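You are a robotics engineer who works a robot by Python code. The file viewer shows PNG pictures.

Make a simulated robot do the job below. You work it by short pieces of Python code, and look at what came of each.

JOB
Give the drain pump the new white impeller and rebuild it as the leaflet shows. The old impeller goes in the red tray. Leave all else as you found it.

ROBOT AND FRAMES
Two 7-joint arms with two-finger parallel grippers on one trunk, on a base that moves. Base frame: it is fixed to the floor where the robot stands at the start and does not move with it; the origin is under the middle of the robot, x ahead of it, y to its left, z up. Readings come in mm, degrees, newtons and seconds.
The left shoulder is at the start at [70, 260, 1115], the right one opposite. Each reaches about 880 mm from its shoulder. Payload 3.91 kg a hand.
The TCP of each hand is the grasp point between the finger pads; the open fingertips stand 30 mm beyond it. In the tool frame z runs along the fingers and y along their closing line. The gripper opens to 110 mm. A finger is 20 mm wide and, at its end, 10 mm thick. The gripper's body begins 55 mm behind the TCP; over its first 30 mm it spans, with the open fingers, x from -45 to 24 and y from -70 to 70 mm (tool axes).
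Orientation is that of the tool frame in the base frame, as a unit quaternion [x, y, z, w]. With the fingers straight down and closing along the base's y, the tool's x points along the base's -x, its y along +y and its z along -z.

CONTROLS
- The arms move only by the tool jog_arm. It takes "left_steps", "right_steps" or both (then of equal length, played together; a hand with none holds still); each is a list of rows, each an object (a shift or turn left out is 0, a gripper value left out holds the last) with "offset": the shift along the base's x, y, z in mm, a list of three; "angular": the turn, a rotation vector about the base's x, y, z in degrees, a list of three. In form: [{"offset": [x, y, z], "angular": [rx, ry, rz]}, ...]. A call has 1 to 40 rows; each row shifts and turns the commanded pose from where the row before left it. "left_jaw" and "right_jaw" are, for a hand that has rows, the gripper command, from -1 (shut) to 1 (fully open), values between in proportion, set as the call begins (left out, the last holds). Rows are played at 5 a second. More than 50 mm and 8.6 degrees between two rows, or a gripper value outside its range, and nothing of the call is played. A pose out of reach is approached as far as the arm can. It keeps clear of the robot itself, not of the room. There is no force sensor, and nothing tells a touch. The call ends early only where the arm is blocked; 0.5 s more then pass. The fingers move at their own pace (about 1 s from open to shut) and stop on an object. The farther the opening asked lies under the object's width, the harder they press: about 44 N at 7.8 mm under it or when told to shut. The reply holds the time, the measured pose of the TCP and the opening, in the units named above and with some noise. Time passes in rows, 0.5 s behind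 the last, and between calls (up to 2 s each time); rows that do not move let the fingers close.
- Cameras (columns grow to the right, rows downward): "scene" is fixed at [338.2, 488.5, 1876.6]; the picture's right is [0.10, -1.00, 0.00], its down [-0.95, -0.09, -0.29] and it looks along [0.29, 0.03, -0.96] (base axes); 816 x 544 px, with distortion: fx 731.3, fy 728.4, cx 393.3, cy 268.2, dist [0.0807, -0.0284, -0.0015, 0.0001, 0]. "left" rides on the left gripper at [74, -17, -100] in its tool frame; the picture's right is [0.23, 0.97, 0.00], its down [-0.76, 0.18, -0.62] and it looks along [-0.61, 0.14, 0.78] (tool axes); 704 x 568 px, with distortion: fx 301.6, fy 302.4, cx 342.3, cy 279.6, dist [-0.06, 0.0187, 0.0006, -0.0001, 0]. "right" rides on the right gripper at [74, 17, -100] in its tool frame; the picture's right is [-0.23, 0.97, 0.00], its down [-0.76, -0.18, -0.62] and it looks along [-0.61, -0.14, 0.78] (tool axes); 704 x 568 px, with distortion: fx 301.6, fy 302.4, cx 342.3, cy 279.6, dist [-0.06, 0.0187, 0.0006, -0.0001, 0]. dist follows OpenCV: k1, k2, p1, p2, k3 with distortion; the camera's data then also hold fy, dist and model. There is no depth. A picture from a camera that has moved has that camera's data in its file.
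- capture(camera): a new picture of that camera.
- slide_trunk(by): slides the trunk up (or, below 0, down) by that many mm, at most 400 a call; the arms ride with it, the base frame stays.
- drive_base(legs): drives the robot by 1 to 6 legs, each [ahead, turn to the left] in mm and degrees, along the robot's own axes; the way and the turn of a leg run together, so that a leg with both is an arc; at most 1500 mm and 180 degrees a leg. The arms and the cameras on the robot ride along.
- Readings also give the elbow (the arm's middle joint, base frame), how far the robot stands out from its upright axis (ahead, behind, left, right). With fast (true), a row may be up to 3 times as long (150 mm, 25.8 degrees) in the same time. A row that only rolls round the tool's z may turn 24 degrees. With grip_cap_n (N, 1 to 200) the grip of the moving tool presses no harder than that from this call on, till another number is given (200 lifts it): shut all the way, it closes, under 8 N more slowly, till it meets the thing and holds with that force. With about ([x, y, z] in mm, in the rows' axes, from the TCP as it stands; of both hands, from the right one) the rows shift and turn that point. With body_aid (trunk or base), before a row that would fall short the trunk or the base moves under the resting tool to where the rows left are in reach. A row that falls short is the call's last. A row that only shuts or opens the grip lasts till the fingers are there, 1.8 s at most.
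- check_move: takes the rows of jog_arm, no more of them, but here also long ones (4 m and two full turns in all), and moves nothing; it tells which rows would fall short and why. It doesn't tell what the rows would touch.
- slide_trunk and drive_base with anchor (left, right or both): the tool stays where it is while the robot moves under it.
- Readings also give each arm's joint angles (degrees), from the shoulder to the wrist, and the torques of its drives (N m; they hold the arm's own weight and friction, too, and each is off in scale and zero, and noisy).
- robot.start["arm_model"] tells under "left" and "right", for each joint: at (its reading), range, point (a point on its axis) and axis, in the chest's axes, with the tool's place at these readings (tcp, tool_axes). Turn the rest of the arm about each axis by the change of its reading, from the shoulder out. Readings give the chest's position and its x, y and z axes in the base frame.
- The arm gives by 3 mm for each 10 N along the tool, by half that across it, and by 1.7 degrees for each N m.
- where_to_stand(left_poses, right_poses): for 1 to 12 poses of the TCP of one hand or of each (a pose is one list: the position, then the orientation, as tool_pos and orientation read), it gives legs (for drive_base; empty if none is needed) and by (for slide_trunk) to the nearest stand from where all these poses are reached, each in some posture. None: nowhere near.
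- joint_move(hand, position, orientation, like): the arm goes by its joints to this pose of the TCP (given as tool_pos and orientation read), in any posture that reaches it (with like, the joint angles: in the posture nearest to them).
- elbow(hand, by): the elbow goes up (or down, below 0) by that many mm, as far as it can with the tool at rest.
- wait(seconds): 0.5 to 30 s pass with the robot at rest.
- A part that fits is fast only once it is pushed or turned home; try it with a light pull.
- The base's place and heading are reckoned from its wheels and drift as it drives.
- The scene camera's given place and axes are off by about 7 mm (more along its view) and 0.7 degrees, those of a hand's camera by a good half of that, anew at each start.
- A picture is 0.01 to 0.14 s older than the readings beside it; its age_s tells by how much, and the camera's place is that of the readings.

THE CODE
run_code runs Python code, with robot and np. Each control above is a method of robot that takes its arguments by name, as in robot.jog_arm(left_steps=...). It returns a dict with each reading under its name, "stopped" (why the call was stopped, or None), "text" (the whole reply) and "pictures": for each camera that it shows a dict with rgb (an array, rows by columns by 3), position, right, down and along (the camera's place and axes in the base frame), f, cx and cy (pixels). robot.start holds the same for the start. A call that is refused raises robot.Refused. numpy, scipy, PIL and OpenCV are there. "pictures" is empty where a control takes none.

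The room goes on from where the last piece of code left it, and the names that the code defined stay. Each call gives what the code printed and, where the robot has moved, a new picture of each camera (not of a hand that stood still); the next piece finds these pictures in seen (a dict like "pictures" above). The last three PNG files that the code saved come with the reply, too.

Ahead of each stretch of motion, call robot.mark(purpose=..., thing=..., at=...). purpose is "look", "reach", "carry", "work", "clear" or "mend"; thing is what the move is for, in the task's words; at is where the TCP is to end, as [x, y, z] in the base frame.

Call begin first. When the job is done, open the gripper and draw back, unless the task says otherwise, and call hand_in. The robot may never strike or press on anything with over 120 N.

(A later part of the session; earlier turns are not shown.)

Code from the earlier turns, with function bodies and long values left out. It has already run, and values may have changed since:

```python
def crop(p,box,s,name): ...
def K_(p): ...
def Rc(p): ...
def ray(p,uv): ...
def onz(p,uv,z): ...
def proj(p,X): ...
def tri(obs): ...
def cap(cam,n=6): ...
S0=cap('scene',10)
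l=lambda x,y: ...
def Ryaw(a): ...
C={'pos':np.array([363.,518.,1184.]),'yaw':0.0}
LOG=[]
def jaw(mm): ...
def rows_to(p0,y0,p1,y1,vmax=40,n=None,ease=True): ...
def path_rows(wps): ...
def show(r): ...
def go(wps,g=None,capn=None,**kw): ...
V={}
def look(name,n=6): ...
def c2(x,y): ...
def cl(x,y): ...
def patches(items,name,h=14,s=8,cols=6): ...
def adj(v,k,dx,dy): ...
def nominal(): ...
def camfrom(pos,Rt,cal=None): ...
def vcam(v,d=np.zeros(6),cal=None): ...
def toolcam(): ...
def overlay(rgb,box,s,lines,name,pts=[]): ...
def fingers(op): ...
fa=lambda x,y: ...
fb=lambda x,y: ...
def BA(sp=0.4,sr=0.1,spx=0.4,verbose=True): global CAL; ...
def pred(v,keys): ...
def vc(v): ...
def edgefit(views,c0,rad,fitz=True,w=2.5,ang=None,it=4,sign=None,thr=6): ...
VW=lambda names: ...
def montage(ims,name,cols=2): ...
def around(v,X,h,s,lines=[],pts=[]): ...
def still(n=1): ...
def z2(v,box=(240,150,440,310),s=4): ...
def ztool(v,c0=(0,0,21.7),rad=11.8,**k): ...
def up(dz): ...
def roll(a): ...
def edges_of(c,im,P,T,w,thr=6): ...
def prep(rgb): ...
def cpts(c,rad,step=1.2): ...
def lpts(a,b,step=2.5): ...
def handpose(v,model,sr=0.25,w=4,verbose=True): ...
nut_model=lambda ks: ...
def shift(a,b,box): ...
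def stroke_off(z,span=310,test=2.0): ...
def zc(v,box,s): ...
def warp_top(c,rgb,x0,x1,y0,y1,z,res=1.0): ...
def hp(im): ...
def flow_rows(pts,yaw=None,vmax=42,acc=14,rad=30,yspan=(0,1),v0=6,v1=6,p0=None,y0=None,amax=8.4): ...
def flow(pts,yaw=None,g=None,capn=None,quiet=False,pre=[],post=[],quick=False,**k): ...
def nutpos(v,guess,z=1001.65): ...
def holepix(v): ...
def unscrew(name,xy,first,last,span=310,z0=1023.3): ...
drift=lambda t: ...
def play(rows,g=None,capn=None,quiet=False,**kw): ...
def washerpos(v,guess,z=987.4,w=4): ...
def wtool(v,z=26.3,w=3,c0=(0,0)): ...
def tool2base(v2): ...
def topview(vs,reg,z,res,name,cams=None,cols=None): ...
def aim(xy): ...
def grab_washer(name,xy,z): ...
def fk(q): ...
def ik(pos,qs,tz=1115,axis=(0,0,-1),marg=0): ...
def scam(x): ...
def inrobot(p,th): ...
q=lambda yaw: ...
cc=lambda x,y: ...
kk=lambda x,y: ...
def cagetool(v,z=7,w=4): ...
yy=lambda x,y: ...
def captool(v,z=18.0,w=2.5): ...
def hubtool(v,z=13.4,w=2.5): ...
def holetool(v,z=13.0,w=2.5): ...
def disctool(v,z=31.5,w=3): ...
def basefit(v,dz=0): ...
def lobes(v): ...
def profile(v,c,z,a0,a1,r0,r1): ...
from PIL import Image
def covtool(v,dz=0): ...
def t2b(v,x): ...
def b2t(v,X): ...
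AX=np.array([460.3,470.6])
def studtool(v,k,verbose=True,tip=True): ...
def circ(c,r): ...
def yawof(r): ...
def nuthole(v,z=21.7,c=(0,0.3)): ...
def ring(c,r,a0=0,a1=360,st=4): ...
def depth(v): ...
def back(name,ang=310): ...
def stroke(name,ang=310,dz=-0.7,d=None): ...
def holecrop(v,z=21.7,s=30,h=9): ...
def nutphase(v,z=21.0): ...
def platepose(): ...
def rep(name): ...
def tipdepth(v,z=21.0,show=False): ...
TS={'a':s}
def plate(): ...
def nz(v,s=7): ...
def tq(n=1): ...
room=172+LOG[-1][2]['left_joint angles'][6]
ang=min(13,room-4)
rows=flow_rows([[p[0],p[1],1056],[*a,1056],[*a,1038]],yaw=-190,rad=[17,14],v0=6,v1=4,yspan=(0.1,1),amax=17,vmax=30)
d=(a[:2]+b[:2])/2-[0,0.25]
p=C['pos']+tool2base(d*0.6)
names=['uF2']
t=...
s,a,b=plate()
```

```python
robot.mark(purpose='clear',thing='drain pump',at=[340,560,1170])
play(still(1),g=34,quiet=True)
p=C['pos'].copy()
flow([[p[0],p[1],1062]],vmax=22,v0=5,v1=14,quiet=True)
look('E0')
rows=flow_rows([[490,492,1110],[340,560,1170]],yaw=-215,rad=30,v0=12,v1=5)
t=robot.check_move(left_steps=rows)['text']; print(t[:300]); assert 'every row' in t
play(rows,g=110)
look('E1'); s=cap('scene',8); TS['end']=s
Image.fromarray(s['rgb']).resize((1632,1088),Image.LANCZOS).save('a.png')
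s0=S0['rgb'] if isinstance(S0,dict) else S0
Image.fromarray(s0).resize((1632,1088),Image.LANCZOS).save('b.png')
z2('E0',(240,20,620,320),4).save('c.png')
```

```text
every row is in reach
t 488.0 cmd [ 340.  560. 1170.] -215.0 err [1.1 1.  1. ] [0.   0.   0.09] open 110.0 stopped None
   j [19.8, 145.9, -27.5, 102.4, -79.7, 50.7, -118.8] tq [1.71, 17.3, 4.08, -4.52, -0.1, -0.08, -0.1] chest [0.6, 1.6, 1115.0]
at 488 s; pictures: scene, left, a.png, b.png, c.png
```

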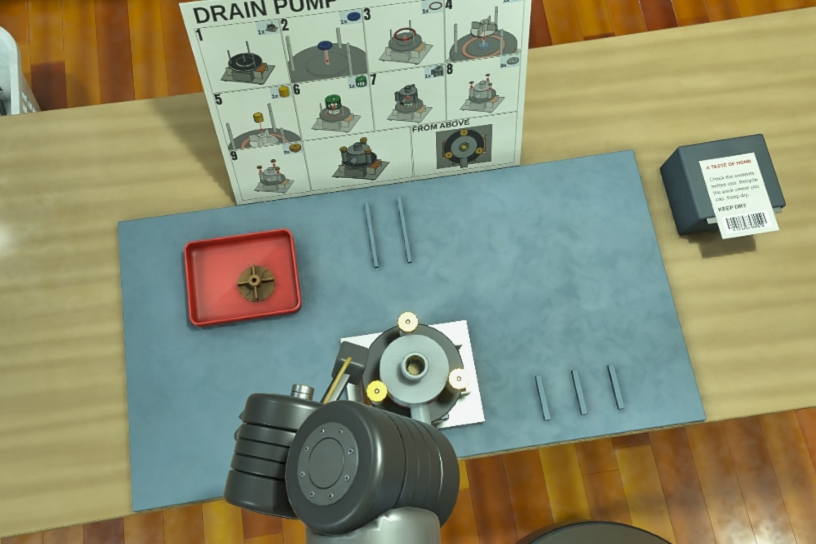

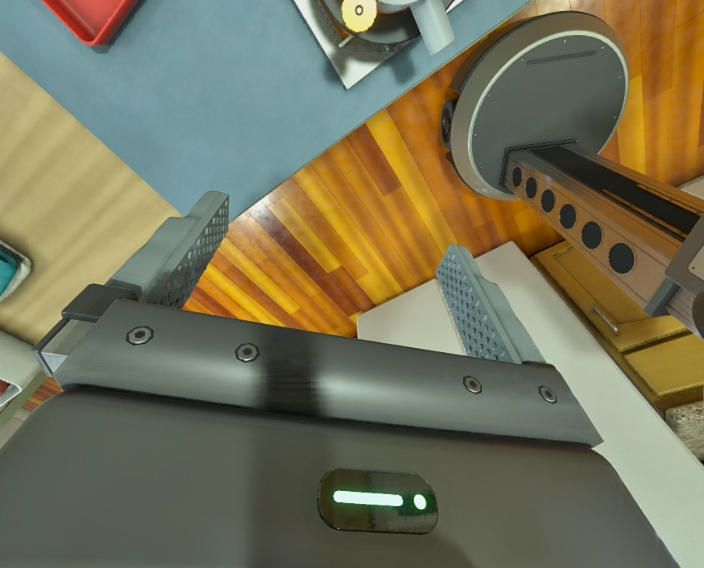

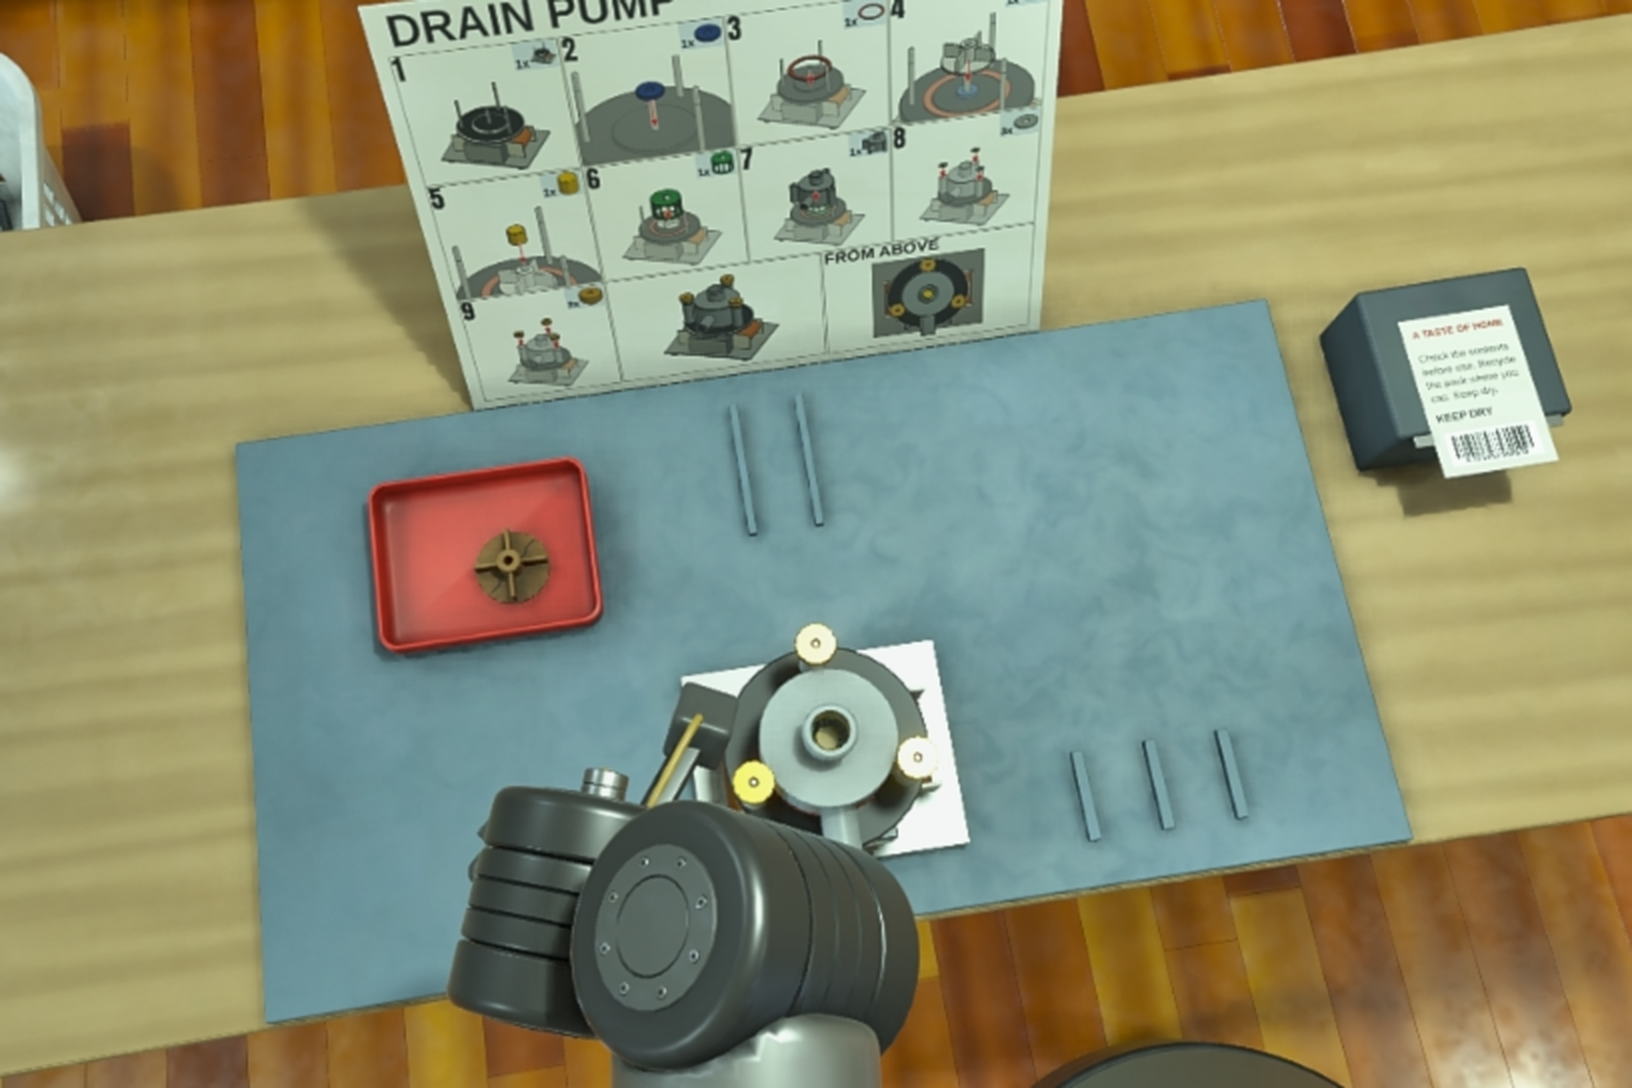

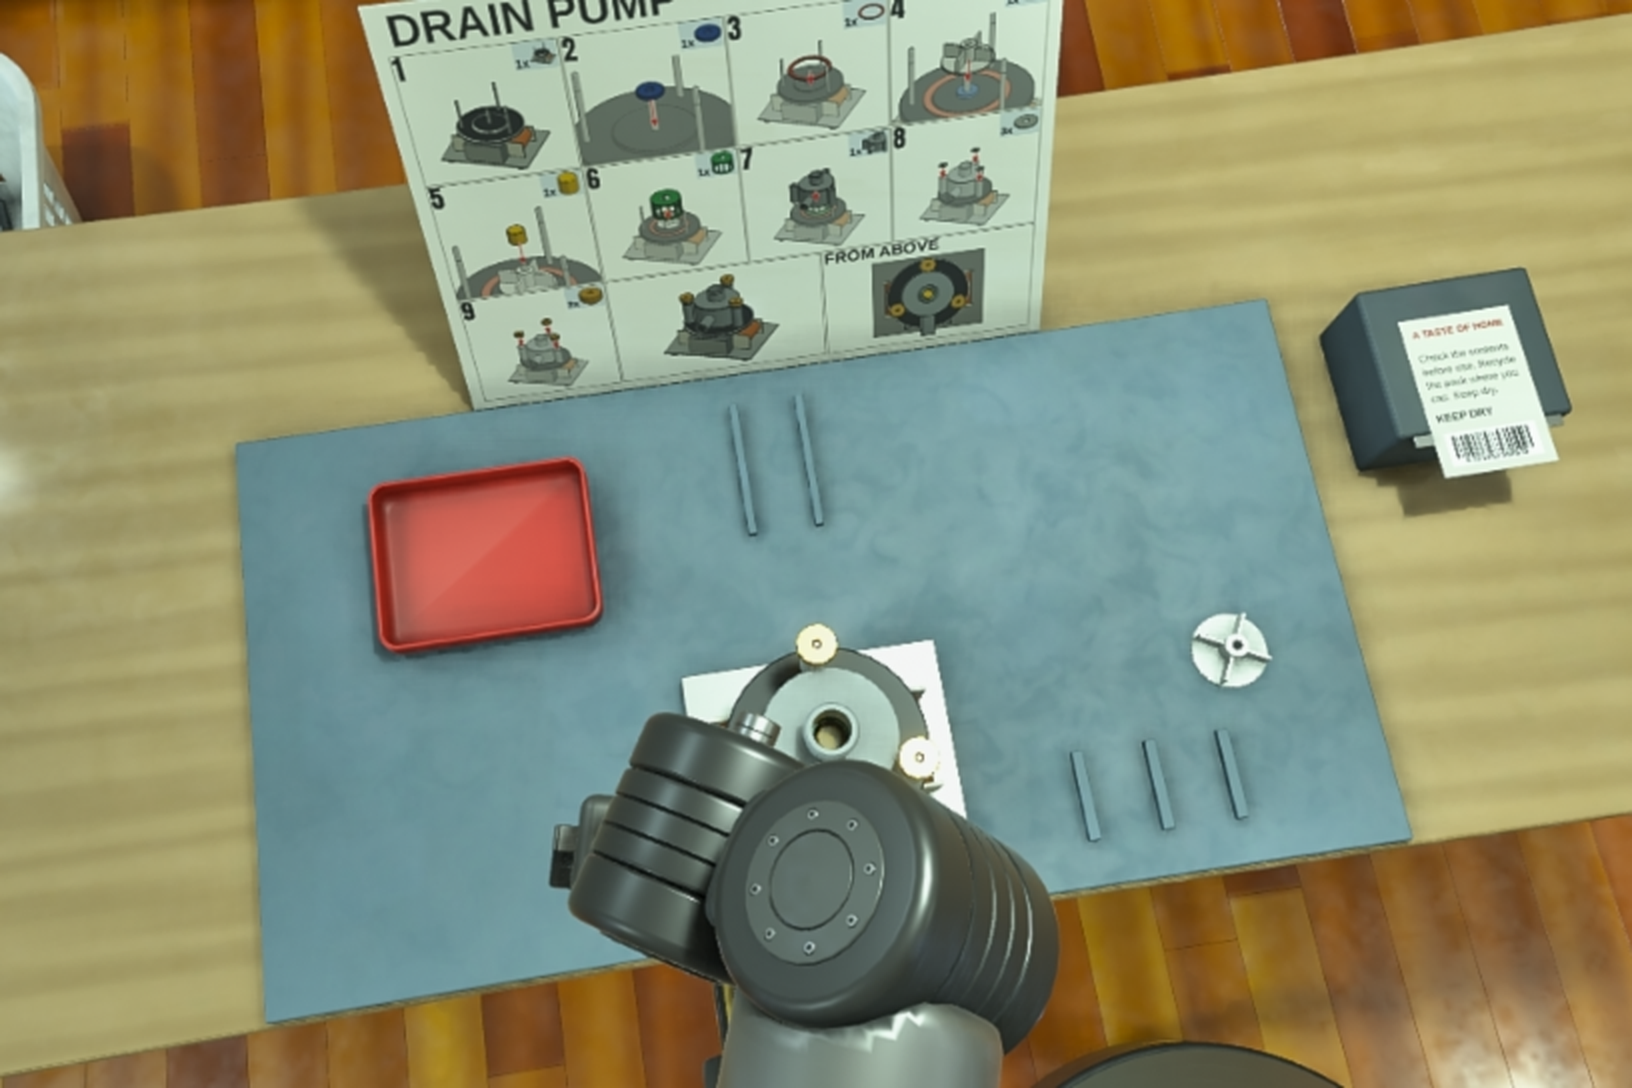

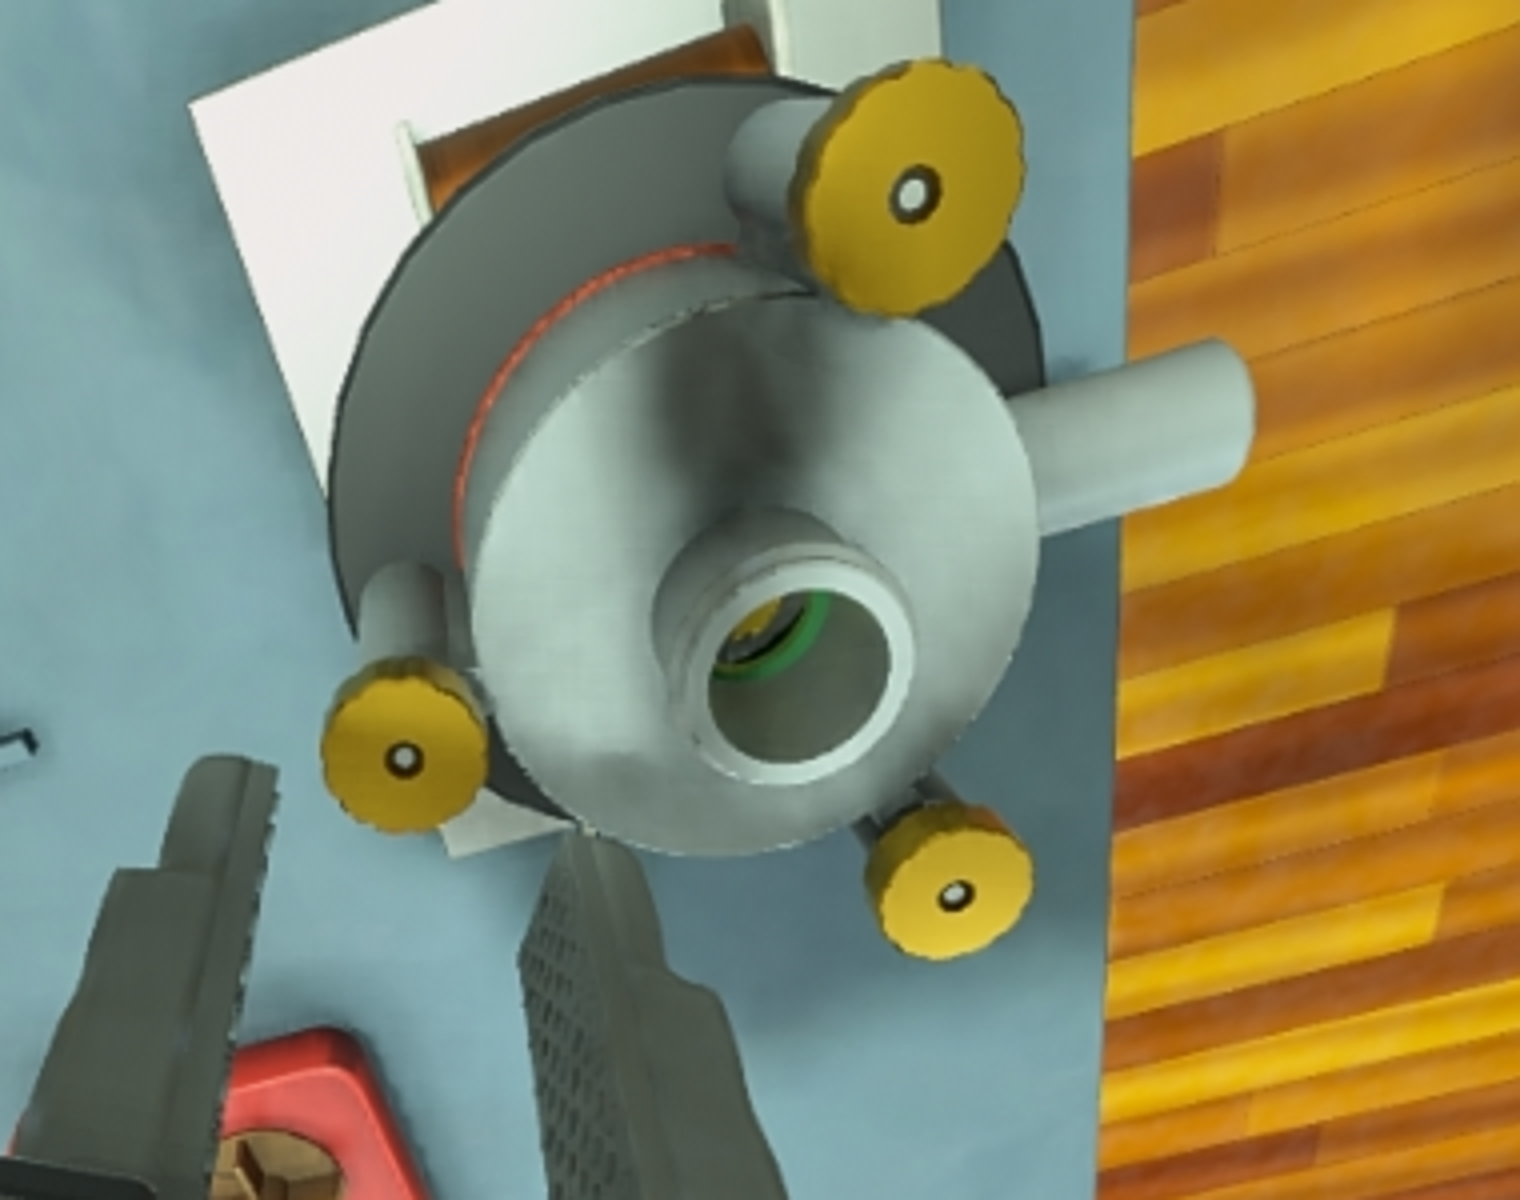

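```python
for v in ['E0','A3','tNL7']:
    cv=[(toolcam(),V[v]['rgb'])]; g=b2t(v,[*AX,986.2])
    top=edgefit(cv,g,41.25,fitz='r',w=4); inl=edgefit(cv,g-[0,0,26.5],11.7,fitz='r',w=4); fl=edgefit(cv,g+[0,0,54],65.2,fitz='r',w=4)
    R=Ryaw(V[v]['cmd'][1]); print(v,'top-fl',R.apply(top[0][:3]-fl[0][:3]),'inl-fl',R.apply(inl[0][:3]-fl[0][:3]),round(top[1],2),round(inl[1],2),round(fl[1],2))
print(tipdepth('E0',60.0),'x',160/121,tipdepth('A3',43.7))
print(shift(s0,TS['end']['rgb'],(450,312,480,345)))
```

```text
E0 top-fl [-0.37 -0.34 54.51] inl-fl [-0.32 -0.55 81.01] 0.18 0.09 0.12
A3 top-fl [-0.34 -0.21 53.81] inl-fl [-0.49 -0.23 80.65] 0.15 0.09 0.15
tNL7 top-fl [ 2.09 -0.22 54.2 ] inl-fl [ 2.22 -0.56 78.08] 0.32 0.33 0.19
(np.float64(0.58), np.float64(0.66), array([0.08, 0.1 , 2.71, 1.35])) x 1.322314049586777 (np.float64(0.8), np.float64(0.4), array([-0.22,  0.21,  2.69,  1.46]))
(array([-0.43, -0.06]), 0.998)
at 488 s; pictures: none, as the robot has not moved
```

Request:
hand_in()

```text
Handed in.
```

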